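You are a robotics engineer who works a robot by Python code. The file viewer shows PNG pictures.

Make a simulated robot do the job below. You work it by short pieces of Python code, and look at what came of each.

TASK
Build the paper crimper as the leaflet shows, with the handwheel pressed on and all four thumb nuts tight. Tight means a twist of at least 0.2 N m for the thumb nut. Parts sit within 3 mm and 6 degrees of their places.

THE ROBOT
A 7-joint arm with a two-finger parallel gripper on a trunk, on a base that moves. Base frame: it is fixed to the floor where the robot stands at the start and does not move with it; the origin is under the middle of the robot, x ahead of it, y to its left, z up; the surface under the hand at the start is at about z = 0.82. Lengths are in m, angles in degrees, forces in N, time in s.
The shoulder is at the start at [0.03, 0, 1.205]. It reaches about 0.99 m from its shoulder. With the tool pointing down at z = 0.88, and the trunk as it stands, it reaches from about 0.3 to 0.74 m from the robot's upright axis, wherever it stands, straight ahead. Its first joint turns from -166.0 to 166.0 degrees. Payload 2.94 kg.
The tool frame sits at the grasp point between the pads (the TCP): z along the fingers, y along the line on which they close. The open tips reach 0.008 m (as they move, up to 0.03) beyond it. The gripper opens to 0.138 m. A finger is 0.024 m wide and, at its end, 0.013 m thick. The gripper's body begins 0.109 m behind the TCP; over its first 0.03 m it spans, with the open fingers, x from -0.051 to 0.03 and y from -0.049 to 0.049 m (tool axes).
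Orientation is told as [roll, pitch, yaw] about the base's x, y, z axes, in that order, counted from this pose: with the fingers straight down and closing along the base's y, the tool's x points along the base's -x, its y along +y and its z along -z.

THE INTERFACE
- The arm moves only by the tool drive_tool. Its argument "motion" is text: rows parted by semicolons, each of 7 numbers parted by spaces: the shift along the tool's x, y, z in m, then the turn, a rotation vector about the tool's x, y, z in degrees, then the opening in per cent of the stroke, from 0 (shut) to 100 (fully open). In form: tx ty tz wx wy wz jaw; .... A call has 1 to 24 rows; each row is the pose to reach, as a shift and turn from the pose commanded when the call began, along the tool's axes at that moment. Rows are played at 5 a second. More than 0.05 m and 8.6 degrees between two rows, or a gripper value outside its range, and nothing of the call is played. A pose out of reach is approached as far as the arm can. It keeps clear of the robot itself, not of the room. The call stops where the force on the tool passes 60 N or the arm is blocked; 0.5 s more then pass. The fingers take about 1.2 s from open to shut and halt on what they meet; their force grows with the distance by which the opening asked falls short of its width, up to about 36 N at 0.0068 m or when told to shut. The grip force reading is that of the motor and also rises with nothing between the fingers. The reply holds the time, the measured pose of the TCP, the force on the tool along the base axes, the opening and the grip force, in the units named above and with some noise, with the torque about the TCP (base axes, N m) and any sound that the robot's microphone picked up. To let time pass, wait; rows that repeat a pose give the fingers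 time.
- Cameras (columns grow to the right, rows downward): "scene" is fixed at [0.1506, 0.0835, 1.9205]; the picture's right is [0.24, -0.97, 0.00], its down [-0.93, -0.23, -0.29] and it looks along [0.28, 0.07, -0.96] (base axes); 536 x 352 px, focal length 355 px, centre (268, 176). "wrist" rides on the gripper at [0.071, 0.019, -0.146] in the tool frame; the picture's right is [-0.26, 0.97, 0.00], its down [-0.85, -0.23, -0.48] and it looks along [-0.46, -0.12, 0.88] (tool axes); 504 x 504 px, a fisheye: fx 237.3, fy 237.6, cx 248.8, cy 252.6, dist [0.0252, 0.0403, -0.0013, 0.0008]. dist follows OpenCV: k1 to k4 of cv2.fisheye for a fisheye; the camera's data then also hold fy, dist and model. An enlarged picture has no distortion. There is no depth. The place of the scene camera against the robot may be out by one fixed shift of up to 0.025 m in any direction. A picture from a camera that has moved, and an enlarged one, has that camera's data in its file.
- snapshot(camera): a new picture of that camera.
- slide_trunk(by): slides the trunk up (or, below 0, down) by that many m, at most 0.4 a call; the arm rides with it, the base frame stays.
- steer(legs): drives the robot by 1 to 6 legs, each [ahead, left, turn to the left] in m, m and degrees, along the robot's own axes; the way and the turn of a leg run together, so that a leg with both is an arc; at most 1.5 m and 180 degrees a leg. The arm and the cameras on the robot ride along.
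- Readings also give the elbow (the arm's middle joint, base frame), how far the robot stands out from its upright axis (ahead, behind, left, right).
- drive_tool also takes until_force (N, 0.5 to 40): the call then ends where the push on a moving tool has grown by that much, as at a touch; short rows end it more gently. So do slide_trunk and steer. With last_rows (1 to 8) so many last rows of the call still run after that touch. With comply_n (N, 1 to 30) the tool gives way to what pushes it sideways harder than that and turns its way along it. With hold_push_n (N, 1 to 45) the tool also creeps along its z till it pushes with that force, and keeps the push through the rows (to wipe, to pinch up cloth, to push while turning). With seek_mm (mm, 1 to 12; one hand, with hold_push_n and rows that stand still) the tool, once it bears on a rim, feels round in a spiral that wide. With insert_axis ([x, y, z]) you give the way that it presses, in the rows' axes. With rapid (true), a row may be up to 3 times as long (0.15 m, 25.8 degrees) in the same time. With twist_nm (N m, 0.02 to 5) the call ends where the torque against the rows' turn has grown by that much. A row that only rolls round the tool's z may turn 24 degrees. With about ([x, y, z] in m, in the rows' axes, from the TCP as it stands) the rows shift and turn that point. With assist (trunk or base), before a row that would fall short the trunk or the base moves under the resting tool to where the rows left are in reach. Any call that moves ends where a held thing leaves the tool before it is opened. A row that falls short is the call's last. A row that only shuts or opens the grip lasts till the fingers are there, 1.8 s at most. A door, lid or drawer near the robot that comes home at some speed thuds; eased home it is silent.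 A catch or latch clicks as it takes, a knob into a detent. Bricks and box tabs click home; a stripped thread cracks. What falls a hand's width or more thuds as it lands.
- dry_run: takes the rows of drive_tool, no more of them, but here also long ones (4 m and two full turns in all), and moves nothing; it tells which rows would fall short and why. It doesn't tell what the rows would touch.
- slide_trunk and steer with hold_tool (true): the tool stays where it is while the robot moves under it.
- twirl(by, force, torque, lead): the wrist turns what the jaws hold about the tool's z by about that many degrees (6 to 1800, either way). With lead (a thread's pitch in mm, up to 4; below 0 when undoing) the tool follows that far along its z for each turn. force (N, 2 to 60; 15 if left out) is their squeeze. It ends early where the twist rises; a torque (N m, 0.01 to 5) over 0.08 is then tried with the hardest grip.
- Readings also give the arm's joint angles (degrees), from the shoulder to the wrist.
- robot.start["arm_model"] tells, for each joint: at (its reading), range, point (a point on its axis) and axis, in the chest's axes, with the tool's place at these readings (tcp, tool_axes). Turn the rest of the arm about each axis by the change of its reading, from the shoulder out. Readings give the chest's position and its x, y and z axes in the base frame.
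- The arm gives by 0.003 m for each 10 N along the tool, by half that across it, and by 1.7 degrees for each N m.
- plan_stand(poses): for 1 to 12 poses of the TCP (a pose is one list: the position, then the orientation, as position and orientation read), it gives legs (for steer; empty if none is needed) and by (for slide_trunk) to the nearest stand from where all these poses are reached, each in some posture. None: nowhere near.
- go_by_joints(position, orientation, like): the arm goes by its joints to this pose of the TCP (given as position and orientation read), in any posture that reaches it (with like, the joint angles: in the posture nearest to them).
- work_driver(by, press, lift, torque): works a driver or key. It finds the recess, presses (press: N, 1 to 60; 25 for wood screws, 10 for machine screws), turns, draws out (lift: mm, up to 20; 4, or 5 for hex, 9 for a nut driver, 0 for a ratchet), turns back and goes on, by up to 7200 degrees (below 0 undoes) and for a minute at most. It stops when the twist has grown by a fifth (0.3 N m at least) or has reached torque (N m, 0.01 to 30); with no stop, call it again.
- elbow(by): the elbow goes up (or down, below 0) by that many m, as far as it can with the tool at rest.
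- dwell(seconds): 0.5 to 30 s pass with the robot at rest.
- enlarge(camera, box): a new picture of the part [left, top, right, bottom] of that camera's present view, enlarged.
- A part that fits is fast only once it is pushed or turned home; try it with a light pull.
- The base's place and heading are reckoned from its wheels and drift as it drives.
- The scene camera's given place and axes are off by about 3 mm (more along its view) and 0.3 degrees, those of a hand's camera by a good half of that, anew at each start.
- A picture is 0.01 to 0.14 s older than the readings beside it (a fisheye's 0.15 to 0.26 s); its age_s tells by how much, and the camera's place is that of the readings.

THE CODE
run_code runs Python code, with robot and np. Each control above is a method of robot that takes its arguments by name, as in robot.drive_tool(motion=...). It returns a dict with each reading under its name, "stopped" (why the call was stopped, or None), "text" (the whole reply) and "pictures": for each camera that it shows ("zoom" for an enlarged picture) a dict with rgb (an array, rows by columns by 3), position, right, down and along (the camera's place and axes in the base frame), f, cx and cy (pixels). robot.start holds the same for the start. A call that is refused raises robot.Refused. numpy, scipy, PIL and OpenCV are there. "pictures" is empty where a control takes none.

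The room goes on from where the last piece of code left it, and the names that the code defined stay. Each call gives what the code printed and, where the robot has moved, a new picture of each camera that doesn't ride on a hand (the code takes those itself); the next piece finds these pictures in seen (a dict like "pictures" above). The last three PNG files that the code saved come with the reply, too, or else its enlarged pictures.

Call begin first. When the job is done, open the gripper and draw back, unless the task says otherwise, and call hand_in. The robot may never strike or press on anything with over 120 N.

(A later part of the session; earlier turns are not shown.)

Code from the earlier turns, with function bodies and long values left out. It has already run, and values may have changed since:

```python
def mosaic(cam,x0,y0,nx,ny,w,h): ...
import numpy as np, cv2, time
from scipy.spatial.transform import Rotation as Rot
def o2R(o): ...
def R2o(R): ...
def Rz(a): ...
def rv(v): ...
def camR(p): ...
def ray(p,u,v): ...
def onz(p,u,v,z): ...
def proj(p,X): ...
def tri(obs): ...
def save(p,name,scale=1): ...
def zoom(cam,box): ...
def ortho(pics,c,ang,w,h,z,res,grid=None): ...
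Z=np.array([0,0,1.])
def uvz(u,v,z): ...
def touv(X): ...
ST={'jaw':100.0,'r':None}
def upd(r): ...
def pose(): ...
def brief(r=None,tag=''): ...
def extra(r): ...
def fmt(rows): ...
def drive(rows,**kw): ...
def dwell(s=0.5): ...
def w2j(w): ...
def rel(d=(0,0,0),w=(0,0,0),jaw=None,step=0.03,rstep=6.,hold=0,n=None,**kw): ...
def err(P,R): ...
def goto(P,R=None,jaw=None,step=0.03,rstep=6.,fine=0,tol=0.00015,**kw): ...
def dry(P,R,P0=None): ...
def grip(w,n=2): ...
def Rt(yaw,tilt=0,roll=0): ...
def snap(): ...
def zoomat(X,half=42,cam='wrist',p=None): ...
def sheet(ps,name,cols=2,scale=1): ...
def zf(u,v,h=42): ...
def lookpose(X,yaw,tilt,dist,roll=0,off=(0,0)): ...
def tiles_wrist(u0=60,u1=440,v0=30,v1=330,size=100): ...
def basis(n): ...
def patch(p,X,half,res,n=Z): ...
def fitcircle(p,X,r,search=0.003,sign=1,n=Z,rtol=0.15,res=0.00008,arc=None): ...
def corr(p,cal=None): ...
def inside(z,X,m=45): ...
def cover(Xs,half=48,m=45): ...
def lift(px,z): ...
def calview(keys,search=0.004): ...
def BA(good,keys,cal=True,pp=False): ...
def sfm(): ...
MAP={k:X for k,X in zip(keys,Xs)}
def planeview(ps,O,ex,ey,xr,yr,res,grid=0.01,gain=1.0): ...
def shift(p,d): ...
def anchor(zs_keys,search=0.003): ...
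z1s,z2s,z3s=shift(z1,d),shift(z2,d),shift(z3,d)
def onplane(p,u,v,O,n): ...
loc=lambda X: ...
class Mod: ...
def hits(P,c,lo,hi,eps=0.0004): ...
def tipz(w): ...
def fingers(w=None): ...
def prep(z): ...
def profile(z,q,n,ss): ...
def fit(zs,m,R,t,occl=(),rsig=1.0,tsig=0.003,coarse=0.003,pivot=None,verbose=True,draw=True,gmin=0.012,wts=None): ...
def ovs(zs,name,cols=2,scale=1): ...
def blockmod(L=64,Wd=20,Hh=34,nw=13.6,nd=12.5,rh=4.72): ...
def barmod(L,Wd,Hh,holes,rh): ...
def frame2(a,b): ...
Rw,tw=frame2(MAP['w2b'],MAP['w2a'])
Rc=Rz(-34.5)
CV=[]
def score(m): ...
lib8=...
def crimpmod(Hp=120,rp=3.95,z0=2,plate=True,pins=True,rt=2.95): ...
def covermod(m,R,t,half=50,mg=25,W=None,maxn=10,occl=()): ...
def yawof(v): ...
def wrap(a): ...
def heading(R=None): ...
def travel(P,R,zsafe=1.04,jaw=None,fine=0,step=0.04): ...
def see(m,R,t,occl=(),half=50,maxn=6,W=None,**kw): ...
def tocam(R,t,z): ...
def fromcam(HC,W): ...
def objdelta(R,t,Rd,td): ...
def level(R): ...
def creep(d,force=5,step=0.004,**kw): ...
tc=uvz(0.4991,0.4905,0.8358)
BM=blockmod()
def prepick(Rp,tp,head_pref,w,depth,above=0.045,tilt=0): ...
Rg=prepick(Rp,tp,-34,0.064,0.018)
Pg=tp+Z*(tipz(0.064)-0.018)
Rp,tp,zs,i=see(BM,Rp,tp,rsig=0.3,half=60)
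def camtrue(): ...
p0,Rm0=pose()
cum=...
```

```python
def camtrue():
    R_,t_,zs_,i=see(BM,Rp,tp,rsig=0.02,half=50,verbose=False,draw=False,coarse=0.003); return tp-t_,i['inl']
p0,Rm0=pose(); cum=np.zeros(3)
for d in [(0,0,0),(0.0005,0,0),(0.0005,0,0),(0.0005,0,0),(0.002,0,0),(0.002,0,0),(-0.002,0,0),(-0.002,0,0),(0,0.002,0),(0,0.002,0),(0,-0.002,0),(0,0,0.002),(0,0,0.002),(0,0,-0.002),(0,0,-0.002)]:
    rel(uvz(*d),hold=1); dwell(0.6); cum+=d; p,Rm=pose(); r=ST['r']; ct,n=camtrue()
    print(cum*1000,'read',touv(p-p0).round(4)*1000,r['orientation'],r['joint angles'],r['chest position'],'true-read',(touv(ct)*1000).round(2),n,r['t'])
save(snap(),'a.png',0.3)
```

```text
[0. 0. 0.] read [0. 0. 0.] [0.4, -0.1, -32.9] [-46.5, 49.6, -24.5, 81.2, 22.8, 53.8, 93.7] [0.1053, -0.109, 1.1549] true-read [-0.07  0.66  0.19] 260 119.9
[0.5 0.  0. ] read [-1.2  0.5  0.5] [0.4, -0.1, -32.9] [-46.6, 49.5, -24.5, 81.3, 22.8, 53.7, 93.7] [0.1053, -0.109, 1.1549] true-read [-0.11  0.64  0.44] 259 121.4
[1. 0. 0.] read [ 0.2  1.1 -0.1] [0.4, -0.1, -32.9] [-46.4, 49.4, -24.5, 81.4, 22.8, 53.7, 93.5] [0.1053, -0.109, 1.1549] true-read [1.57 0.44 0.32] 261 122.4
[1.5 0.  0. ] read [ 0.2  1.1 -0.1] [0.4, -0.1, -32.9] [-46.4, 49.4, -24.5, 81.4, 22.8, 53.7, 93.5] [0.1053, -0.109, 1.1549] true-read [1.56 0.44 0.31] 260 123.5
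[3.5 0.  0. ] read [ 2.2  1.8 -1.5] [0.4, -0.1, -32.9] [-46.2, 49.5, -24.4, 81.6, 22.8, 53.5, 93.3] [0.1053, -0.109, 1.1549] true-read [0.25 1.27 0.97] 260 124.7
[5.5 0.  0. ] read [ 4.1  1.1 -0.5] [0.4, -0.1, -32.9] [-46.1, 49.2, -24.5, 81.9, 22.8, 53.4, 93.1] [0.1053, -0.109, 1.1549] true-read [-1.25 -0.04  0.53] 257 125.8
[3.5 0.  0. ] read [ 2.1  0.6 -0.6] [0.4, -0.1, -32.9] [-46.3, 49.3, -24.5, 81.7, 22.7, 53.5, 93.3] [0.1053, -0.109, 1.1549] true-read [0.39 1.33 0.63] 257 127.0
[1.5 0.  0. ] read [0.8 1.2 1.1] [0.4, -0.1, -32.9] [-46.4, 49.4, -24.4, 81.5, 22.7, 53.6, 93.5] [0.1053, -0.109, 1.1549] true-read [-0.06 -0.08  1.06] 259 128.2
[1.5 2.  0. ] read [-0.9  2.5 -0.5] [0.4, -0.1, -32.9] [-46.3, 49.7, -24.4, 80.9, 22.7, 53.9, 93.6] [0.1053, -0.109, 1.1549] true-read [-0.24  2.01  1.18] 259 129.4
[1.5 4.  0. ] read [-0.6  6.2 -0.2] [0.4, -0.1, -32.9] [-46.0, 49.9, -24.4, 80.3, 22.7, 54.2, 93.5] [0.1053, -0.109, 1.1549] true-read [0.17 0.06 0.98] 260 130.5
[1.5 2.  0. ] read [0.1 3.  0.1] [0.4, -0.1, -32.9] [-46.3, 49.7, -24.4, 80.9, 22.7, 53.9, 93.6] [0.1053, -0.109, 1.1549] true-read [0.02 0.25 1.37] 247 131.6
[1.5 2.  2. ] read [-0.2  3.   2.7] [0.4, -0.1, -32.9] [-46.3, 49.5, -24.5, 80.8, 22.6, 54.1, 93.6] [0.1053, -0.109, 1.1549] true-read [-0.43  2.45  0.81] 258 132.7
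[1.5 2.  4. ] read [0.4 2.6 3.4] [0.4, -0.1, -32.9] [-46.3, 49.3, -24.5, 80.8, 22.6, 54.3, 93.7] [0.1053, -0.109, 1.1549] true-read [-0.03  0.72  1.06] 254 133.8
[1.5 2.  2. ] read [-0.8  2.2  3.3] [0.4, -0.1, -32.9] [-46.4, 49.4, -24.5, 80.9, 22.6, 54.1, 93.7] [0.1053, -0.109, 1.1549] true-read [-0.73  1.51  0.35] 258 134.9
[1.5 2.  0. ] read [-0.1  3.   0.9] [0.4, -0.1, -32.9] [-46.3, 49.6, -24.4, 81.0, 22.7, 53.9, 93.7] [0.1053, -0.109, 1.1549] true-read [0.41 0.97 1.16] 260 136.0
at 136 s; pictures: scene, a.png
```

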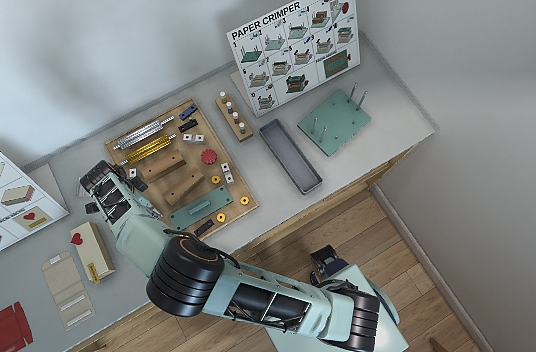

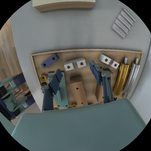

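```python
p0,Rm0=pose()
def rep(tag):
    dwell(0.6); p,Rm=pose(); ct,n=camtrue(); r=ST['r']
    print(tag,'read',touv(p-p0).round(4)*1000,r['orientation'],'true',(touv(p-p0+ct)*1000).round(2),n,r['t'])
rep('start')
for k in range(3): rel(uvz(0.0004,0,0)); rep('0.4')
rel(uvz(0.002,0,0),n=10); rep('10x0.2')
rel(uvz(0.002,0,0),n=10); rep('10x0.2')
for b in (0.005,0.01,-0.005,-0.01):
    upd(robot.slide_trunk(by=b)); rep('trunk %g'%b)
rel(w=(0,0,1)); rep('rot 1')
rel(w=(0,0,-1)); rep('rot -1')
rel(w=(0,0,0.3)); rep('rot .3')
rel(Z*0.07); rep('up')
r=drive([[0,0,0,0,0,0,ST['jaw']]]*2,hold_push_n=3); print(extra(r),r['stopped']); rep('push')
save(snap(),'a.png',0.3)
```

```text
start read [-0.1  0.1  0. ] [0.4, -0.1, -32.9] true [0.3  1.05 1.17] 259 136.6
0.4 read [ 1.3 -0.1  1. ] [0.4, -0.1, -32.9] true [1.1  2.22 1.1 ] 258 137.7
0.4 read [ 0.4 -0.9 -1.1] [0.4, -0.1, -32.9] true [ 1.33 -0.07  0.06] 259 138.8
0.4 read [ 0.4 -0.9 -1.2] [0.4, -0.1, -32.9] true [ 1.33 -0.08 -0.1 ] 258 139.7
10x0.2 read [ 3.  -0.6  0. ] [0.4, -0.1, -32.9] true [ 3.11 -0.68 -0.03] 257 142.4
10x0.2 read [ 5.7  1.  -0.3] [0.4, -0.1, -32.9] true [ 4.55  2.3  -0.78] 259 145.3
trunk 0.005 read [4.6 0.8 5. ] [0.4, -0.1, -32.9] true [3.52 1.12 5.21] 258 146.8
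trunk 0.01 read [ 4.9  1.6 15.5] [0.4, -0.1, -32.9] true [ 3.65  2.84 16.9 ] 255 148.2
trunk -0.005 read [ 4.4  0.4 10.8] [0.4, -0.1, -32.9] true [ 3.26  1.99 11.97] 256 149.6
trunk -0.01 read [6.1 0.4 0.5] [0.4, -0.1, -32.9] true [6.3  1.89 2.05] 260 150.8
rot 1 read [5.9 0.3 0.5] [0.3, -0.1, -32.0] true [4.44 1.19 1.48] 258 151.9
rot -1 read [6.  0.5 0.5] [0.5, -0.1, -33.0] true [5.99 1.78 2.1 ] 258 153.0
rot .3 read [6.  0.5 0.6] [0.5, -0.1, -33.0] true [5.94 1.67 1.96] 258 153.9
up read [ 7.1 -0.5 69.2] [0.5, -0.1, -33.0] true [ 6.36  1.26 70.09] 246 155.6
joints allow a turn about the tool's z of: [100.0, -310.0] None
push read [ 8.4 -1.8 66.5] [0.5, -0.1, -33.0] true [ 7.9  -1.05 67.57] 240 156.8
at 157 s; pictures: scene, a.png
```

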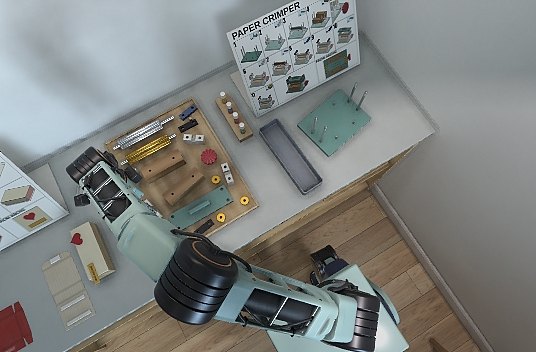

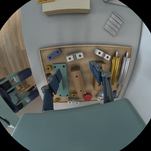

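```python
rel(-Z*0.065); dwell(0.6)
p0,Rm0=pose(); c0=None
def rep(tag):
    global c0
    dwell(0.6); p,Rm=pose(); W=corr(snap())
    R_,t_,zs_,i=see(BM,Rp,tp,rsig=0.02,half=50,verbose=False,draw=False,coarse=0.003,W=W); c=W['position']
    if c0 is None: c0=c.copy()
    r=ST['r']
    print('%-10s'%tag,'read',touv(p-p0).round(4)*1000,'camrep',touv(c-c0).round(4)*1000,'camtrue',(touv(c-c0+tp-t_)*1000).round(2),r['orientation'],W['raw'][1][:,2],i['inl'],r['joint angles'])
rep('start')
for k in range(4): rel(uvz(0.001,0,0)); rep('u+1')
for k in range(4): rel(uvz(0,0.0003,0)); rep('v+0.3')
for b in (0.005,-0.005):
    upd(robot.slide_trunk(by=b)); rep('trunk %g'%b)
rel(w=(0,0,1)); rep('rot 1')
rel(w=(0,0,-1)); rep('rot -1')
save(snap(),'a.png',0.3)
```

```text
start      read [0.  0.  0.1] camrep [0. 0. 0.] camtrue [ 0.41  0.51 -0.5 ] [0.3, -0.2, -32.7] [ 0.3212 -0.3513 -0.8794] 260 [-45.9, 48.6, -24.3, 82.7, 22.4, 53.2, 92.9]
u+1        read [ 1.9  0.1 -0.8] camrep [ 2.4 -0.4 -1.1] camtrue [ 1.3   0.89 -0.56] [0.3, -0.2, -32.7] [ 0.3225 -0.353  -0.8783] 255 [-45.7, 48.6, -24.3, 82.8, 22.4, 53.2, 92.8]
u+1        read [ 1.1  2.1 -2. ] camrep [ 1.6  1.9 -1.5] camtrue [ 2.2   1.69 -0.8 ] [0.3, -0.2, -32.7] [ 0.3216 -0.3518 -0.8791] 258 [-45.6, 48.6, -24.3, 82.7, 22.4, 53.3, 92.7]
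u+1        read [ 3.2  1.1 -0.9] camrep [ 3.5 -0.2 -1.8] camtrue [ 3.57  1.38 -0.62] [0.3, -0.2, -32.7] [ 0.3211 -0.3506 -0.8798] 252 [-45.6, 48.5, -24.3, 82.8, 22.4, 53.2, 92.6]
u+1        read [3.  1.4 0.1] camrep [ 4.5  2.1 -0.5] camtrue [3.85 2.11 0.33] [0.3, -0.2, -32.7] [ 0.3222 -0.3507 -0.8793] 257 [-45.5, 48.5, -24.3, 82.7, 22.3, 53.4, 92.5]
v+0.3      read [ 4.9  2.7 -0.7] camrep [ 5.4  2.2 -1.5] camtrue [ 4.94  2.61 -0.85] [0.3, -0.2, -32.7] [ 0.3225 -0.3521 -0.8786] 255 [-45.3, 48.6, -24.2, 82.8, 22.3, 53.2, 92.4]
v+0.3      read [ 4.9  2.7 -0.7] camrep [ 5.4  2.2 -1.4] camtrue [ 4.93  2.66 -0.55] [0.3, -0.2, -32.7] [ 0.3225 -0.3521 -0.8787] 254 [-45.3, 48.6, -24.2, 82.8, 22.3, 53.2, 92.4]
v+0.3      read [ 4.9  2.7 -0.7] camrep [ 5.4  2.2 -1.4] camtrue [ 4.93  2.66 -0.54] [0.3, -0.2, -32.7] [ 0.3225 -0.3521 -0.8786] 255 [-45.3, 48.6, -24.2, 82.8, 22.3, 53.2, 92.4]
v+0.3      read [ 3.7  2.7 -2.5] camrep [ 5.1  1.6 -3.6] camtrue [ 5.2   2.44 -1.79] [0.3, -0.2, -32.7] [ 0.3223 -0.3509 -0.8792] 255 [-45.3, 48.7, -24.2, 82.8, 22.4, 53.1, 92.4]
trunk 0.005 read [4.  3.3 3.3] camrep [6.4 2.  1.7] camtrue [5.2  2.82 3.68] [0.3, -0.2, -32.7] [ 0.3232 -0.3507 -0.8789] 252 [-45.4, 48.2, -24.4, 82.6, 22.2, 53.7, 92.5]
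trunk -0.005 read [ 5.5  3.4 -2.3] camrep [ 5.4  1.6 -2.7] camtrue [ 5.43  3.1  -2.  ] [0.3, -0.2, -32.7] [ 0.3217 -0.351  -0.8794] 252 [-45.2, 48.7, -24.2, 82.7, 22.4, 53.1, 92.3]
rot 1      read [ 5.5  3.4 -2.2] camrep [ 5.   0.8 -3. ] camtrue [ 5.1   1.35 -2.06] [0.3, -0.1, -31.9] [ 0.3298 -0.345  -0.8788] 253 [-45.1, 48.7, -23.9, 82.7, 22.2, 53.1, 91.5]
rot -1     read [ 5.2  3.  -1.8] camrep [ 5.2  2.2 -3. ] camtrue [ 5.28  3.31 -2.03] [0.3, -0.1, -32.7] [ 0.3233 -0.3513 -0.8787] 256 [-45.2, 48.7, -24.1, 82.7, 22.3, 53.1, 92.2]
at 172 s; pictures: scene, a.png
```

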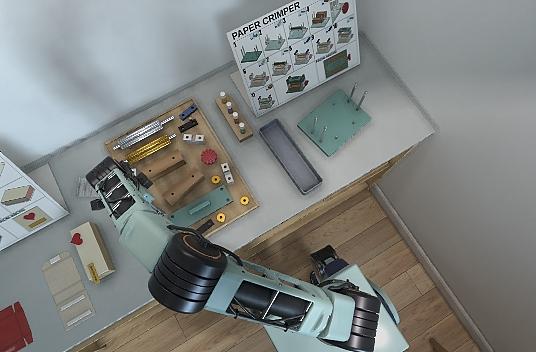

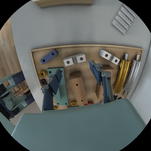

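```python
TM=Mod()
rr={'b':4.72,'w':3.58,'t':4.83,'n':4.32}
for k,X in MAP.items(): TM.circ(X*1000,(0,0,1),rr[k[0]])
TCAM=np.array([0.071,0.019,-0.146])
# tool frame in camera frame (nominal), from the start picture
p_=robot.start; Rtc=camR(dict(right=[-0.26,0.97,0.0],down=[-0.85,-0.23,-0.48],along=[-0.46,-0.12,0.88]))
def truepose():
    W=corr(snap()); R_,t_,zs_,i=see(TM,np.eye(3),np.zeros(3),rsig=0.5,half=70,maxn=4,verbose=False,draw=False,coarse=0.003,W=W)
    Rc_=R_.T@camR(W); c=R_.T@(W['position']-t_); Rt_=Rc_@Rtc.T
    return c-Rt_@TCAM,Rt_,i
q0=None
def rep(tag):
    global q0,Q0
    dwell(0.6); q,Q,i=truepose()
    if q0 is None: q0,Q0=q,Q
    print('%-10s'%tag,'read',touv(pose()[0]-p0).round(4)*1000,'true',(touv(q-q0)*1000).round(2),'rot',touv(Rot.from_matrix(Q@Q0.T).as_rotvec(degrees=True)).round(2),i['inl'],i['sd'].round(2))
rel(uvz(0.03,0,0.03)); dwell(0.5); p0=pose()[0]
rep('start')
for k in range(3): rel(uvz(0.001,0,0)); rep('u+1')
for k in range(3): rel(uvz(0,0.0003,0)); rep('v+0.3')
for k in range(3): rel(uvz(-0.0005,0,0)); rep('u-0.5')
for k in range(3): rel(uvz(0,0,-0.01)); rep('z-10')
for b in (0.01,-0.01):
    upd(robot.slide_trunk(by=b)); rep('trunk %g'%b)
save(snap(),'a.png',0.3)
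```

```text
start      read [0. 0. 0.] true [0. 0. 0.] rot [0. 0. 0.] 415 [0.06 0.07 0.03 0.05 0.05 0.11]
u+1        read [2.2 0.5 1.1] true [1.38 0.37 0.04] rot [-0.   -0.03  0.  ] 423 [0.06 0.07 0.03 0.05 0.05 0.11]
u+1        read [ 0.7  2.  -0.6] true [1.89 1.11 0.01] rot [ 0.03 -0.01  0.01] 398 [0.07 0.07 0.03 0.05 0.05 0.12]
u+1        read [2.6 0.5 1.4] true [2.83 0.6  1.12] rot [0.01 0.05 0.02] 414 [0.06 0.08 0.03 0.05 0.05 0.11]
v+0.3      read [ 2.3  1.4 -0.6] true [ 2.77  0.48 -0.01] rot [0.04 0.02 0.01] 423 [0.06 0.07 0.03 0.05 0.05 0.11]
v+0.3      read [1.9 2.5 0.5] true [ 2.56  2.01 -0.01] rot [0.   0.06 0.02] 398 [0.06 0.07 0.03 0.05 0.05 0.11]
v+0.3      read [1.9 2.5 0.6] true [2.45 1.75 0.06] rot [0.09 0.06 0.02] 408 [0.06 0.08 0.03 0.05 0.06 0.12]
u-0.5      read [1.9 2.5 0.6] true [2.53 1.98 0.07] rot [0.02 0.07 0.02] 397 [0.06 0.07 0.03 0.05 0.05 0.12]
u-0.5      read [1.9 2.5 0.6] true [2.54 1.99 0.05] rot [0.01 0.07 0.02] 399 [0.06 0.07 0.03 0.05 0.05 0.12]
u-0.5      read [0.6 0.8 0.7] true [1.83 0.97 0.05] rot [ 0.03 -0.01  0.  ] 407 [0.06 0.07 0.03 0.05 0.05 0.11]
z-10       read [ 1.4  1.  -8.5] true [ 2.15  0.01 -9.64] rot [0.06 0.04 0.03] 409 [0.06 0.07 0.03 0.05 0.06 0.11]
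z-10       read [  1.4   2.5 -19.1] true [  2.23   1.78 -18.81] rot [0.05 0.03 0.  ] 346 [0.09 0.1  0.03 0.05 0.06 0.12]
z-10       read [  1.1   0.6 -28.8] true [  1.26   0.44 -28.97] rot [0.01 0.01 0.  ] 337 [0.1  0.1  0.03 0.05 0.06 0.11]
trunk 0.01 read [  1.6  -0.1 -18.7] true [  1.38   0.66 -19.19] rot [-0.01  0.03  0.  ] 382 [0.06 0.07 0.03 0.05 0.05 0.11]
trunk -0.01 read [  1.2   2.1 -29. ] true [  1.42   0.67 -28.51] rot [-0.01  0.02 -0.  ] 346 [0.09 0.09 0.03 0.05 0.06 0.11]
at 190 s; pictures: scene, a.png
```

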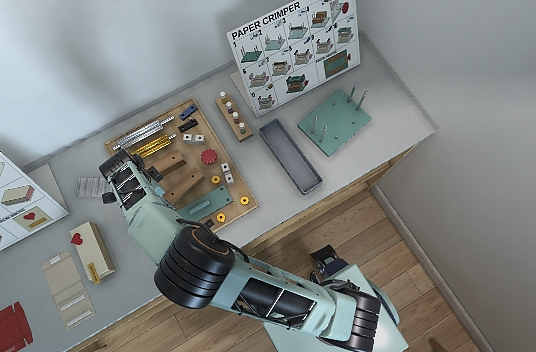

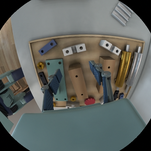

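```python
lib9=r'''
def rpose():
    r=ST['r']; return np.array(r['position'],float),o2R(r['orientation'])
def pose(): return ST['p'].copy(),ST['R'].copy()
def resync():
    ST['p'],ST['R']=rpose()
def blend(g=0.2):
    p,R=rpose(); d=p-ST['p']; w=Rot.from_matrix(R@ST['R'].T).as_rotvec()
    if np.linalg.norm(d)>0.005 or np.linalg.norm(w)>0.03: resync()
    else: ST['p']=ST['p']+g*d; ST['R']=Rot.from_rotvec(w*g).as_matrix()@ST['R']
def drive(rows,**kw):
    ST['jaw']=rows[-1][6]
    r=upd(robot.drive_tool(motion=fmt(rows),**kw)); l=np.array(rows[-1][:6],float)
    if r['stopped'] or any(k in kw for k in('hold_push_n','comply_n','about','assist')): resync()
    elif np.abs(l).max()>0:
        ST['p']=ST['p']+ST['R']@l[:3]; ST['R']=ST['R']@rv(l[3:]); blend()
    return r
def trunk(by,**kw):
    r=upd(robot.slide_trunk(by=by,**kw))
    if r['stopped']: resync()
    elif not kw.get('hold_tool'): ST['p']=ST['p']+Z*by; blend()
    return r
def chestz(): return ST['r']['chest position'][2]
def trunk_to(z=1.155,**kw):
    if abs(z-chestz())>0.003: return trunk(z-chestz(),**kw)
def mforce(s=1.0):
    r=dwell(s); return np.array(r['mean force'])
def descend(P,R,force=6):
    goto(P+Z*0.012,R); r=creep(P-pose()[0],force,step=0.003)
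    if r['stopped']: brief(r,'descend'); raise RuntimeError('touch on the way down')
'''
open('lib.py','a').write(lib9); exec(lib9); resync()
Rp,tp=frame2(MAP['b3a'],MAP['b3b'])
goto(Pg+Z*0.03,Rg); descend(Pg,Rg); brief()
grip(0.055,3); dwell(0.5); brief()
R_,t_,zs,i=see(BM,Rp,tp,rsig=1,half=60); p,Rm=pose(); print('in tool',Rm.T@(t_-p))
rel(Z*0.06); dwell(0.8); brief()
W=corr(snap()); R_,t_,zs2,i=see(BM,R_,t_+Z*0.06,rsig=2,half=60,W=W); HC=tocam(R_,t_,W); p,Rm=pose(); print('in tool',Rm.T@(t_-p),Rot.from_matrix(R_@level(R_).T).as_rotvec(degrees=True))
ovs(zs+zs2,'a.png')
```

```text
t 192.7 uvz [-0.1456  0.5342  0.8733] o [-0.3, 0.0, -32.9] F [1.7, -0.6, -0.1] T [-0.01, -0.02, 0.0] w 0.0778 g 0.1  joints allow a turn about the tool's z of: [100.0, -310.0]
 t 194.3 uvz [-0.1455  0.5341  0.8733] o [-0.3, 0.0, -32.9] F [-0.04, -0.46, -0.01] T [0.04, -0.03, 0.01] w 0.064 g 30.5  
fit n 248 inl 218 rms 0.061 dt [-1.11 -1.44 -1.19] dr [-0.28  0.04  0.06] sd [0.33 0.26 0.2  0.14 0.13 0.42]
in tool [-0.0014 -0.0012  0.0118]
 t 196.0 uvz [-0.143   0.5332  0.9327] o [-0.3, 0.0, -32.9] F [-0.09, 0.28, -0.64] T [0.02, 0.01, -0.01] w 0.064 g 30.7  
fit n 247 inl 229 rms 0.060 dt [-0.5   0.7  -0.24] dr [ 0.03  0.51 -0.21] sd [0.38 0.28 0.22 0.15 0.13 0.43]
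in tool [-0.0003 -0.0015  0.0119] [-0.5955  0.0796  0.0012]
at 196 s; pictures: scene, a.png
```

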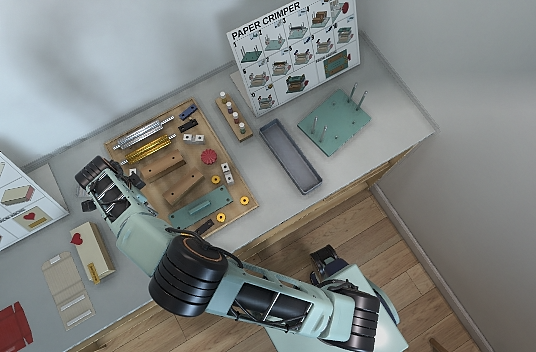

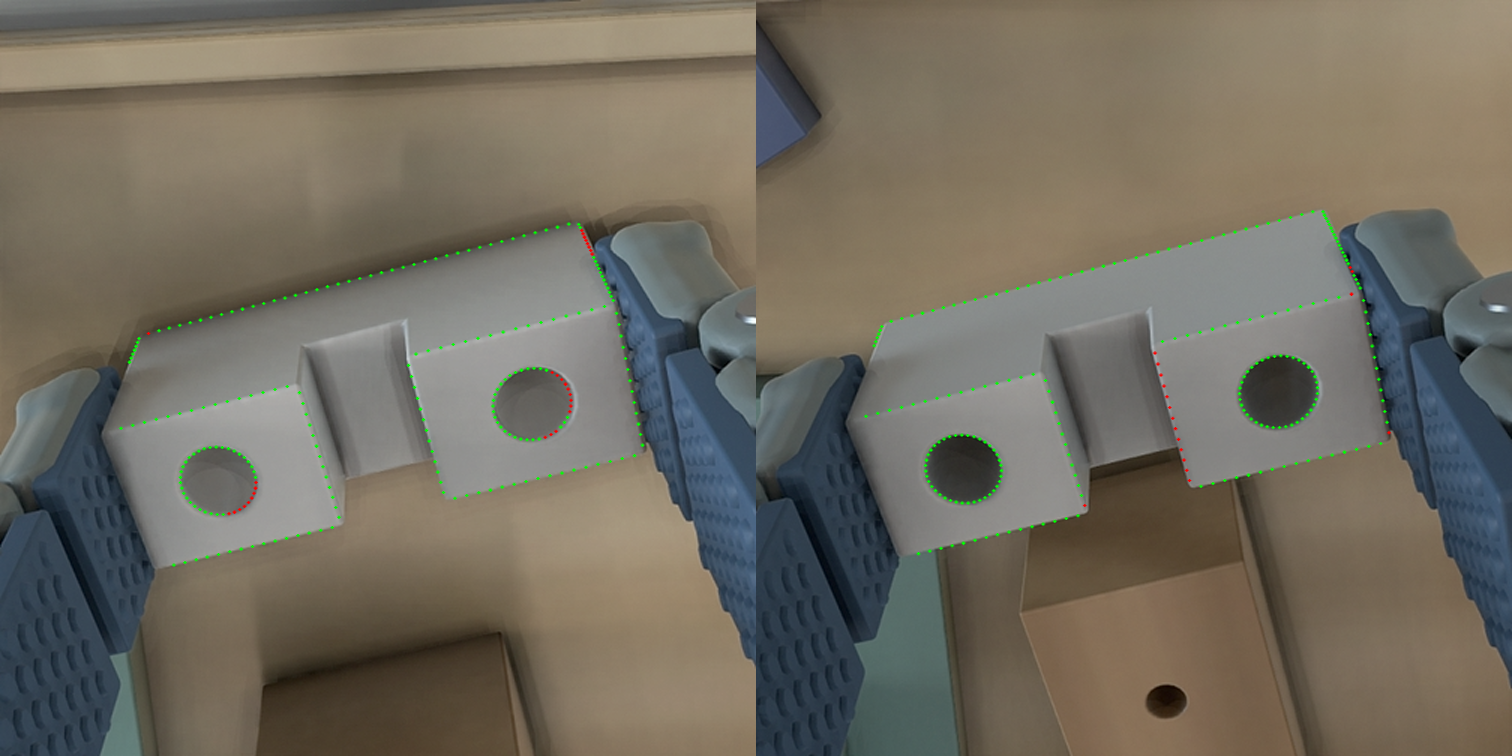

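```python
lib10=r'''
CR={}
def relpose(m,HC,cm,refit=True,half=55,extra_occ=(),quiet=False,ph=60):
    """part pose in the crimper's frame, from one place of the camera"""
    W=corr(snap()); Rp,tp=fromcam(HC,W); zp=[]
    if refit:
        Rp,tp,zp,i=see(m,Rp,tp,rsig=0.5,tsig=0.001,half=ph,W=W,coarse=0.001,verbose=not quiet); HC=tocam(Rp,tp,W)
    Rc,tc,zs,i=see(cm,CR['R'],CR['t'],occl=[(m,Rp,tp)]+list(extra_occ),rsig=0.15,half=half,W=W,maxn=5,verbose=not quiet)
    CR['last']=(Rc,tc,i); CR['zs']=zp+zs
    return Rc.T@Rp,Rc.T@(tp-tc),HC
def correct(Rr,tr,Rd,td,HC,gain=0.8,rgain=0.8,rot=True,zgain=None):
    Rc=CR['R']; W=corr(snap()); Rp,tp=fromcam(HC,W); p,Rm=pose()
    w=Rc@Rot.from_matrix(Rd@Rr.T).as_rotvec(degrees=True)*(rgain if rot else 0); d=Rc@(td-tr)*gain
    dR=rv(w); return rel(d+(dR@(p-tp)-(p-tp)),w,hold=1,step=0.01,rstep=3)
def holeerr(Rr,tr,Rd,td,pts):
    return np.array([(Rr@q+tr)-(Rd@q+td) for q in np.array(pts)])*1e3
def align(m,HC,cm,Rd,td,pts,tol=0.4,rtol=0.45,tries=12,refit_first=True,**kw):
    for k in range(tries):
        dwell(0.5); Rr,tr,HC=relpose(m,HC,cm,refit=(k==0 and refit_first),quiet=k>0,**kw)
        e=holeerr(Rr,tr,Rd,td,pts); w=Rot.from_matrix(Rr@Rd.T).as_rotvec(degrees=True); i=CR['last'][2]; em=np.linalg.norm(e[:,:2],axis=1).max()
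        print(k,'err',e.mean(0).round(2),'max %.2f'%em,'rot',w.round(2),'inl',i['inl'],'/',i['n'],'base dt',i['dt'].round(1))
        if i['inl']<0.35*i['n']: raise RuntimeError('poor fit')
        spread=np.linalg.norm((e-e.mean(0))[:,:2],axis=1).max(); rot=np.linalg.norm(w[:2])>rtol or spread>tol*0.6
        if em<tol and not np.linalg.norm(w[:2])>rtol and abs(e[:,2].mean())<2: return HC,True
        if rot: correct(Rr,tr,Rd,td,HC,gain=0.9 if em>1.5 else 0.7)
        else: rel(CR['R']@(-e.mean(0)/1e3*(0.9 if em>1.5 else 0.7)),hold=1)
    return HC,False
def tcp_for(HC,Rd,td):
    """TCP pose that puts the held part at Rd,td (world)"""
    W=corr(snap()); Rp,tp=fromcam(HC,W); p,Rm=pose(); dR=Rd@Rp.T; return td+dR@(p-tp),dR@Rm
'''
open('lib.py','a').write(lib10); exec(lib10)
CR['R']=Rz(-34.47); CR['t']=tc.copy()
CM=crimpmod()
Rd=Rz(90); td=np.array([-0.085,0,0.120+0.034+0.005])
P,R=tcp_for(HC,CR['R']@Rd,CR['R']@td+CR['t']); print(touv(P),R2o(R))
goto(pose()[0]+Z*0.05); trunk_to(1.225); print(ST['r']['stands out'])
travel(P+Z*0.006,R,zsafe=1.05); dwell(0.5); brief()
Rr,tr,HC=relpose(BM,HC,CM); print(tr-td,Rot.from_matrix(Rr@Rd.T).as_rotvec(degrees=True))
ovs(CR['zs'],'a.png',3,0.8)
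```

```text
[0.4151 0.4763 1.0067] [  0.4298   0.2563 -34.3288]
[0.589, 0.283, 0.398, 0.283]
 t 203.0 uvz [0.414  0.4767 1.0099] o [0.2, 0.1, -34.1] F [0.08, -0.04, -0.17] T [0.01, -0.01, -0.03] w 0.064 g 30.2  
fit n 248 inl 206 rms 0.063 dt [ 0.03  0.02 -0.09] dr [-0.06 -0.13  0.06] sd [0.31 0.27 0.19 0.12 0.18 0.43]
fit n 321 inl 262 rms 0.088 dt [ 0.99  1.52 -0.42] dr [-0.02 -0.01  0.15] sd [0.11 0.09 0.03 0.08 0.09 0.38]
[-0.002   0.0007  0.0049] [ 0.0409 -0.2556  0.0787]
at 203 s; pictures: scene, a.png
```

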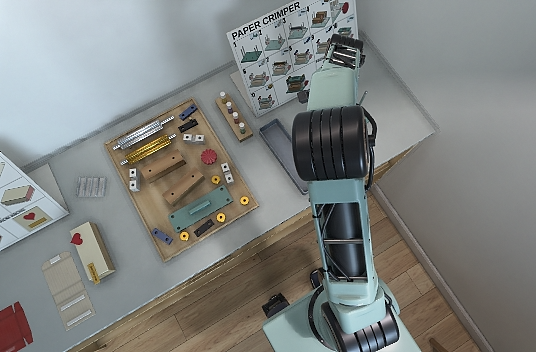

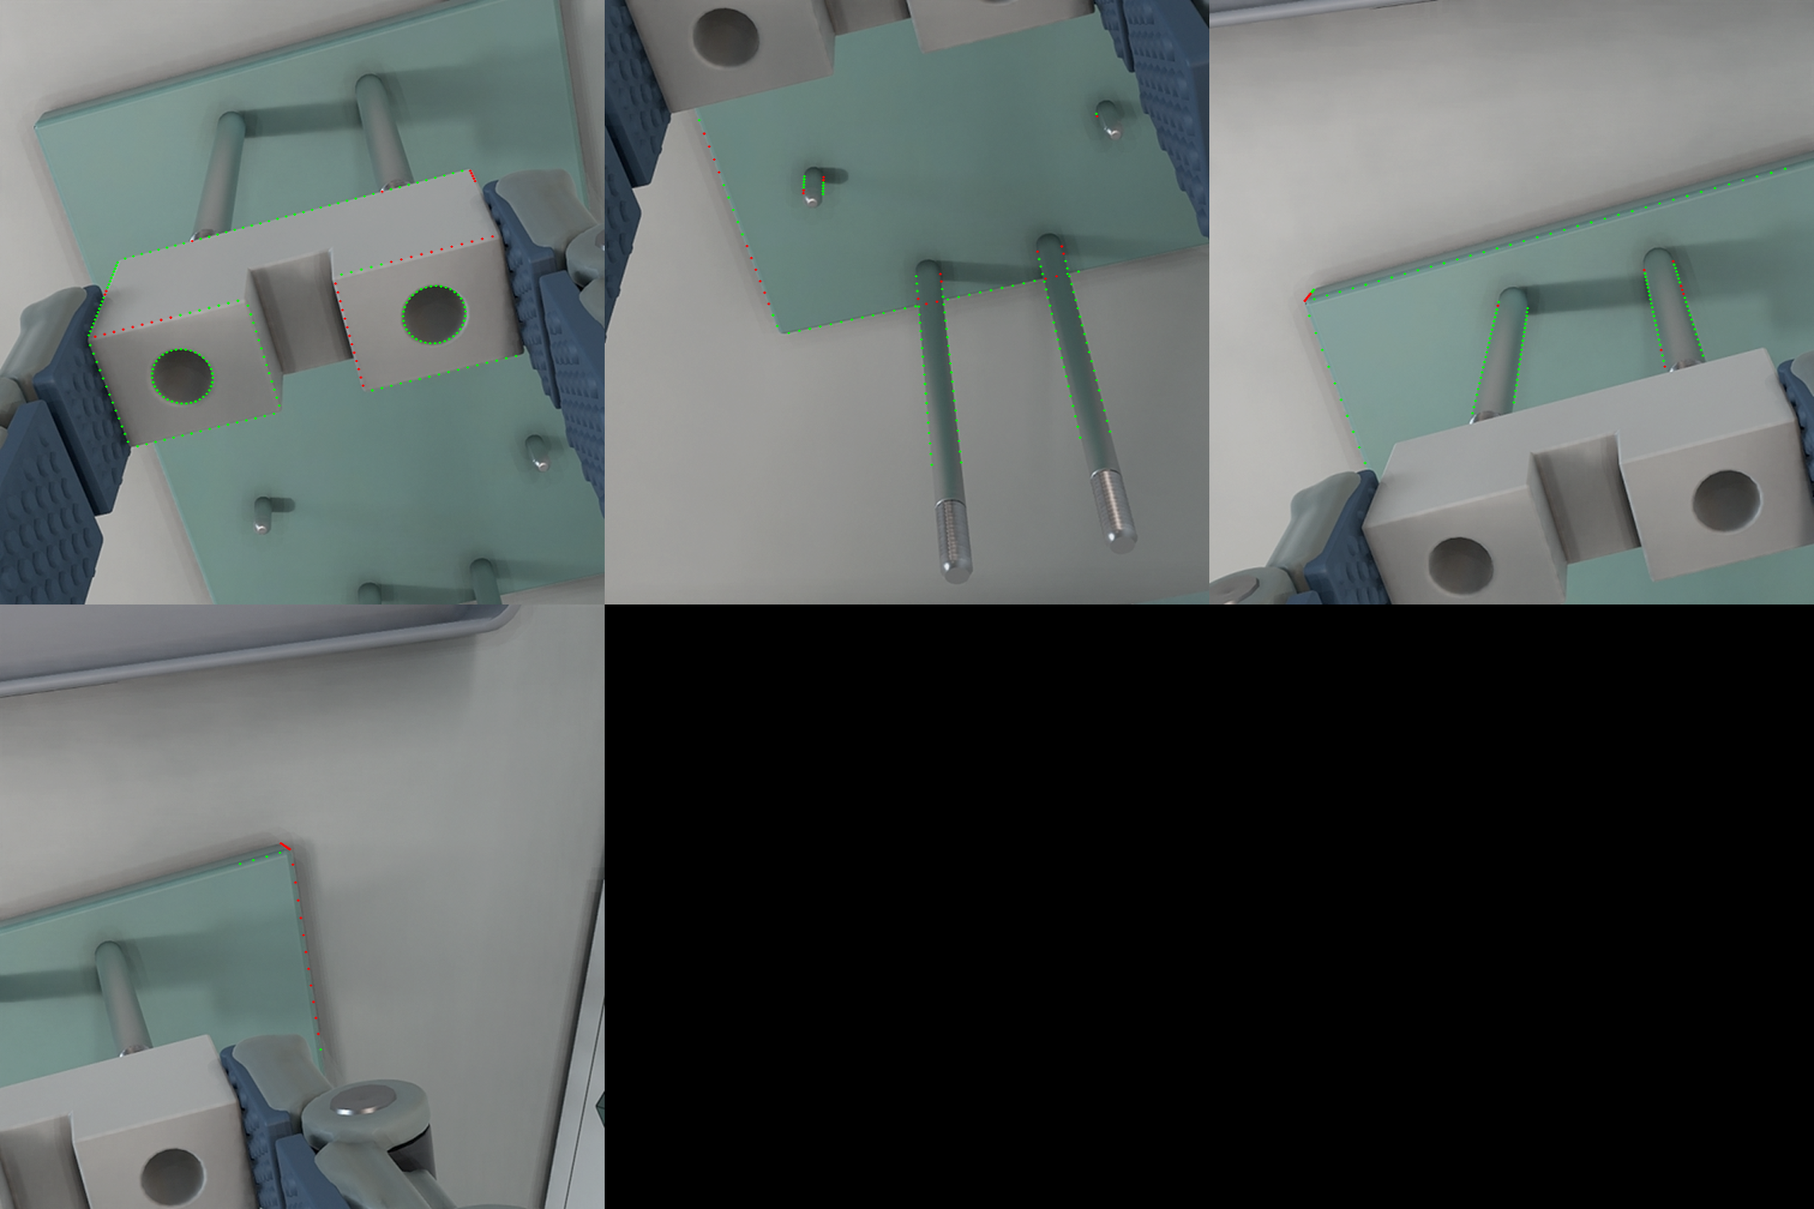

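```python
s=open('lib.py').read().replace("m.occ((-60,-55,-150),(33,55,-108))","m.occ((-60,-55,-150),(23,55,-109))"); open('lib.py','w').write(s)
exec(s[s.index('def fingers'):s.index('def prep(')])
HC,ok=align(BM,HC,CM,Rd,td,[(-0.02,0,-0.034),(0.02,0,-0.034)]); print(ok)
if ok:
    f0=mforce(); z0=chestz()
    r=trunk(-0.02,until_force=5); brief(); print(chestz()-z0,mforce()-f0)
save(zoomat(pose()[0]-Z*0.03,70),'a.png',1.5)
```

```text
fit n 248 inl 211 rms 0.064 dt [0.   0.02 0.05] dr [-0.01 -0.13  0.05] sd [0.29 0.25 0.18 0.12 0.17 0.42]
fit n 401 inl 317 rms 0.084 dt [0.78 1.62 0.32] dr [-0.03 -0.02  0.09] sd [0.09 0.11 0.03 0.08 0.08 0.17]
0 err [-1.66  0.67  4.31] max 1.86 rot [ 0.17 -0.26  0.19] inl 317 / 401 base dt [0.8 1.6 0.3]
1 err [-0.29  0.64  0.11] max 0.73 rot [ 0.2  -0.23  0.18] inl 312 / 401 base dt [ 0.4  0.8 -0.3]
2 err [0.42 0.12 0.74] max 0.49 rot [ 0.18 -0.36  0.17] inl 313 / 406 base dt [ 0.6 -0.1 -0.6]
3 err [0.35 0.12 0.7 ] max 0.43 rot [ 0.18 -0.36  0.18] inl 307 / 403 base dt [ 0.6 -0.2 -0.7]
4 err [-0.11 -0.33  1.48] max 0.37 rot [ 0.2  -0.28  0.16] inl 289 / 390 base dt [ 2.4  1.1 -0.7]
True
 t 210.2 uvz [0.4176 0.4759 0.9878] o [0.2, 0.1, -34.1] F [0.4, 0.2, -0.8] T [-0.03, 0.01, -0.01] w 0.064 g 30.1  
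-0.01869999999999994 [-0.46  0.39  0.16]
at 211 s; pictures: scene, a.png
```

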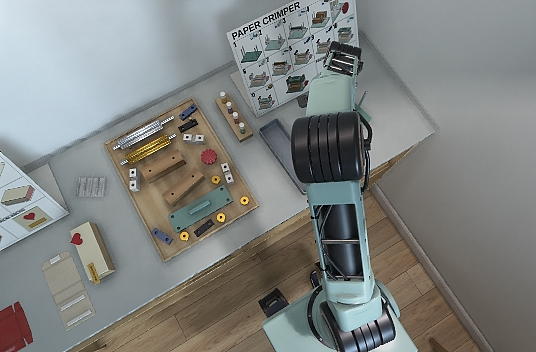

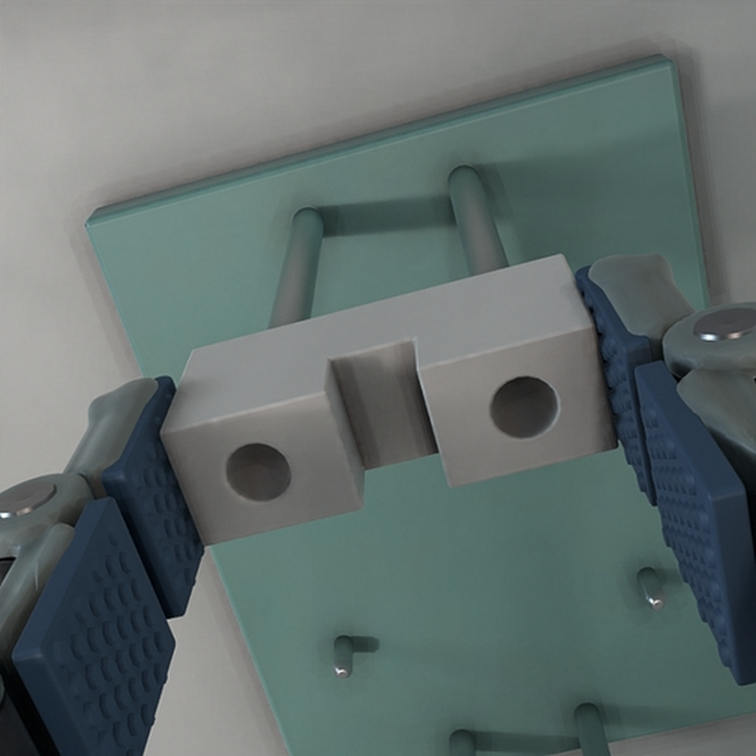

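```python
r=trunk(-0.098,until_force=6); brief(); print(chestz()-z0,mforce()-f0,r['stands out'])
if not r['stopped']:
    r=trunk(-0.014,until_force=3); brief(); print(chestz()-z0,mforce()-f0)
Rr,tr,HC=relpose(BM,HC,crimpmod(z0=(36,2))); print(tr*1000,Rot.from_matrix(Rr@Rd.T).as_rotvec(degrees=True))
ovs(CR['zs'],'a.png',3,0.8)
```

```text
t 217.9 uvz [0.4149 0.4762 0.8892] o [0.2, 0.2, -34.1] F [0.2, -0.8, 0.2] T [-0.03, -0.04, 0.03] w 0.064 g 30.3  
-0.11620000000000008 [0.04 0.56 0.23] [0.535, 0.283, 0.283, 0.315]
 t 220.3 uvz [0.4153 0.4769 0.8825] o [0.2, 0.1, -34.1] F [0.4, 0.1, 1.0] T [-0.03, -0.03, 0.05] w 0.064 g 30.4 STOP:the force on the tool changed by as much as was asked; the commanded pose is now the measured one stopped: the force on the tool changed by as much as was asked; the commanded pose is now the measured one
-0.12830000000000008 [0.29 0.61 0.68]
fit n 249 inl 167 rms 0.089 dt [ 0.03 -0.02  0.03] dr [-0.08 -0.06  0.02] sd [0.29 0.25 0.19 0.15 0.15 0.46]
fit n 230 inl 180 rms 0.060 dt [0.65 0.91 0.37] dr [-0.   -0.04  0.02] sd [0.09 0.08 0.06 0.11 0.11 0.29]
[-85.0726  -0.1132  33.0021] [ 0.2895 -0.3444  0.1829]
at 221 s; pictures: scene, a.png
```

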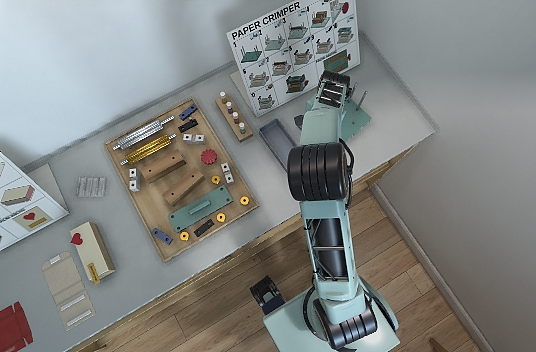

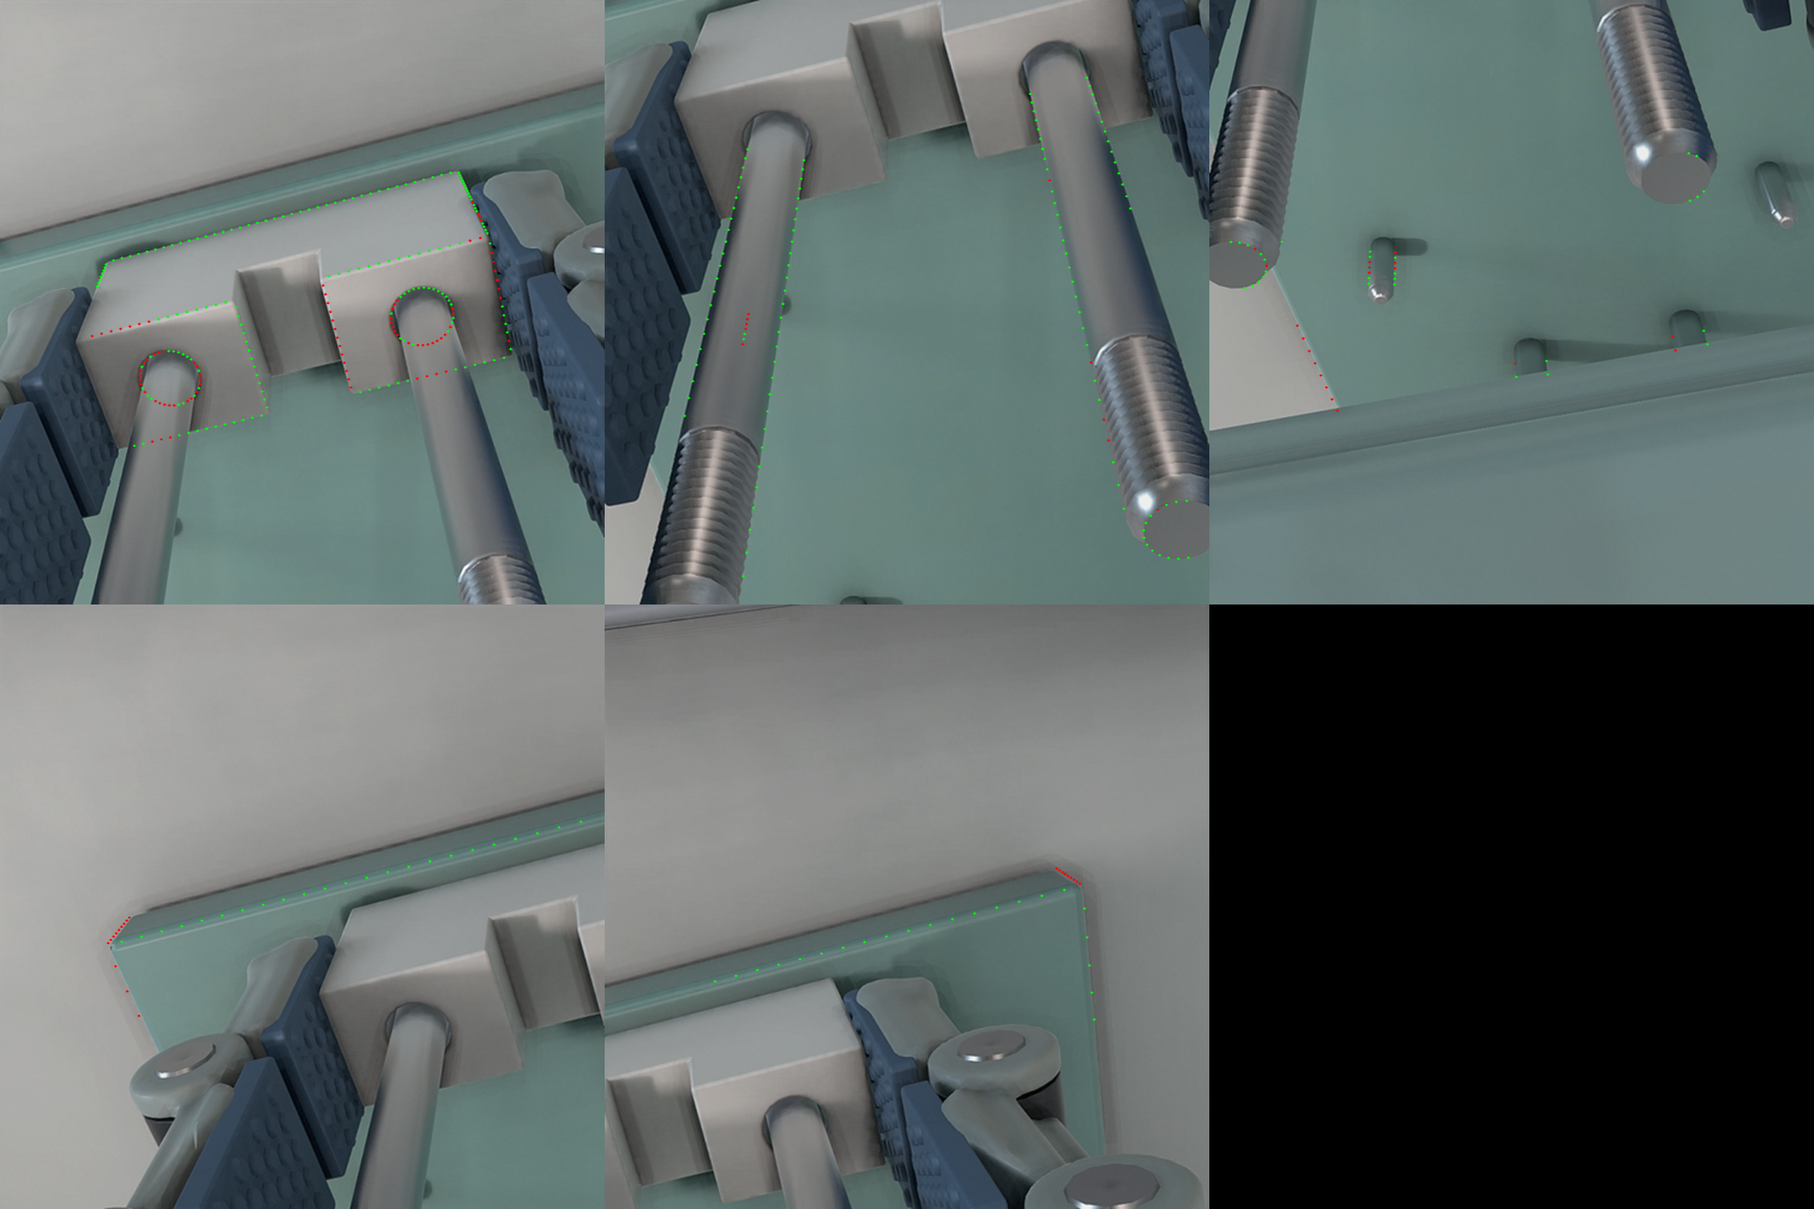

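```python
lib11=r'''
def pickbar(m,Rp,tp,head_pref,w,depth,openw,tilt=0,half=60,lift=0.06,sq=0.009,hover=0.04,zsafe=1.04,off=0.0):
    h=yawof(Rp[:,0])+90
    if abs(wrap(h-head_pref))>90: h-=180
    Rg=Rt(h,tilt); Pg=tp-Z*depth-Rg[:,2]*tipz(w)+Rg[:,0]*off
    t=dry(Pg,Rg)
    if 'every row' not in t: raise RuntimeError(t)
    travel(Pg+Z*hover,Rg,jaw=w2j(openw),zsafe=zsafe); dwell(0.6)
    R_,t_,zs,i=see(m,Rp,tp,rsig=0.5,half=half); print('seen off map',touv(t_-tp)*1e3)
    if np.linalg.norm(t_-tp)>0.004 or i['inl']<0.4*i['n']: ovs(zs,'a.png'); raise RuntimeError('part not where expected')
    Pg=Pg+(t_-tp)*np.array([.4,.4,0])
    descend(Pg,Rg); grip(max(w-sq,0),3); dwell(0.4); brief(tag='gripped')
    if abs(ST['r']['gripper_width']-w)>0.004: raise RuntimeError('odd width')
    r=creep(Z*0.01,12,step=0.003); rel(Z*(lift-0.01)); dwell(0.8); brief(tag='lifted')
    W=corr(snap()); R_,t_,zs2,i=see(m,Rp,tp+Z*lift,rsig=2,half=half,W=W); HC=tocam(R_,t_,W); p,Rm=pose()
    print('in tool',Rm.T@(t_-p),'tilt',Rot.from_matrix(R_@level(R_).T).as_rotvec(degrees=True).round(2))
    ovs(zs2,'a.png'); return HC
def nearest_Rd(HC,base_yaw,head):
    """choose the part's yaw in the crimper frame (mod 180) so that the hand's heading is near head"""
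    for a in (base_yaw,base_yaw+180):
        P,R=tcp_for(HC,CR['R']@Rz(a),CR['t'])
        if abs(wrap(heading(R)-head))<90: return Rz(a)
def carry(HC,Rd,td,top=1.225,zsafe=1.05):
    p=pose()[0]; dz=top-chestz()
    if p[2]+dz<zsafe-0.01: goto(p+Z*(zsafe-p[2]-dz))
    trunk_to(top); P,R=tcp_for(HC,CR['R']@Rd,CR['R']@td+CR['t'])
    t=dry(P,R)
    if 'every row' not in t: raise RuntimeError(t)
    travel(P+Z*0.006,R,zsafe=zsafe); dwell(0.5); brief(tag='over')
def lower(gap,total,first=0.016):
    """trunk down: through the entry, then to the seat"""
    f0=mforce(); z0=chestz()
    r=trunk(-(gap+first),until_force=5); print('entry',round(chestz()-z0,4),mforce()-f0,r['stopped'])
    if r['stopped']: return False
    if total-0.008+(chestz()-z0)>0.004:
        r=trunk(-(total-0.008+(chestz()-z0)),until_force=6); print('way',round(chestz()-z0,4),mforce()-f0,r['stopped'])
        if r['stopped']: return False
    r=trunk(-(total+0.006+(chestz()-z0)),until_force=3); print('seat',round(chestz()-z0,4),'of',total,mforce()-f0,r['stopped'] is not None)
    return bool(r['stopped']) and abs(chestz()-z0+total)<0.005
def leave(openw,up):
    grip(openw,3); dwell(0.3); r=trunk(min(up,1.228-chestz()),until_force=8); brief(tag='left')
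    if r['stopped']: raise RuntimeError('caught on the way up')
'''
open('lib.py','a').write(lib11); exec(lib11)
leave(0.076,0.128)
goto(pose()[0]+Z*0.08); trunk_to(1.155)
Rp,tp=frame2(MAP['b4a'],MAP['b4b'])
HC=pickbar(BM,Rp,tp,145,0.064,0.018,0.078,zsafe=1.02)
```

```text
Traceback (most recent call last):
  File "code39", line 46, in <module>
    leave(0.076,0.128)
    ~~~~~^^^^^^^^^^^^^
Refused: 0.3 is not a number from 0.5 to 30
at 222 s; pictures: scene
```

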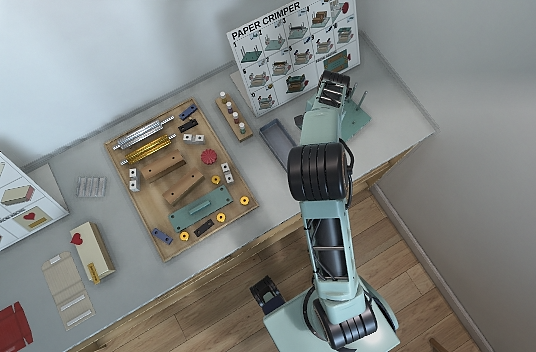

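```python
fx='\ndef dwell(s=0.5): return upd(robot.dwell(seconds=max(s,0.5)))\n'
open('lib.py','a').write(fx); exec(fx)
leave(0.076,0.128)
goto(pose()[0]+Z*0.08); trunk_to(1.155)
Rp,tp=frame2(MAP['b4a'],MAP['b4b'])
HC=pickbar(BM,Rp,tp,145,0.064,0.018,0.078,zsafe=1.02)
```

```text
left t 232.0 uvz [0.4162 0.4764 1.0088] o [0.2, 0.1, -34.1] F [-0.6, -0.1, -0.2] T [0.02, 0.01, -0.02] w 0.0756 g 0.1  
fit n 278 inl 221 rms 0.089 dt [ 0.61 -0.18  0.68] dr [ 0.06  0.02 -0.03] sd [0.38 0.3  0.2  0.08 0.13 0.4 ]
seen off map [0.2952 0.5742 0.6872]
gripped t 244.7 uvz [0.1095 0.5115 0.8725] o [0.0, -0.2, 124.5] F [0.15, 0.12, 0.07] T [0.01, 0.02, -0.02] w 0.0642 g 35.3  
lifted t 247.5 uvz [0.1079 0.5152 0.9334] o [0.0, -0.2, 124.5] F [0.09, -0.17, -0.11] T [0.03, -0.01, -0.01] w 0.0642 g 35.4  
fit n 245 inl 209 rms 0.069 dt [ 0.2   2.25 -0.01] dr [ 0.24 -0.17 -0.04] sd [0.3  0.41 0.23 0.09 0.26 0.52]
in tool [-0.0026  0.0008  0.0108] tilt [ 0.29 -0.01  0.  ]
at 247 s; pictures: scene, a.png
```

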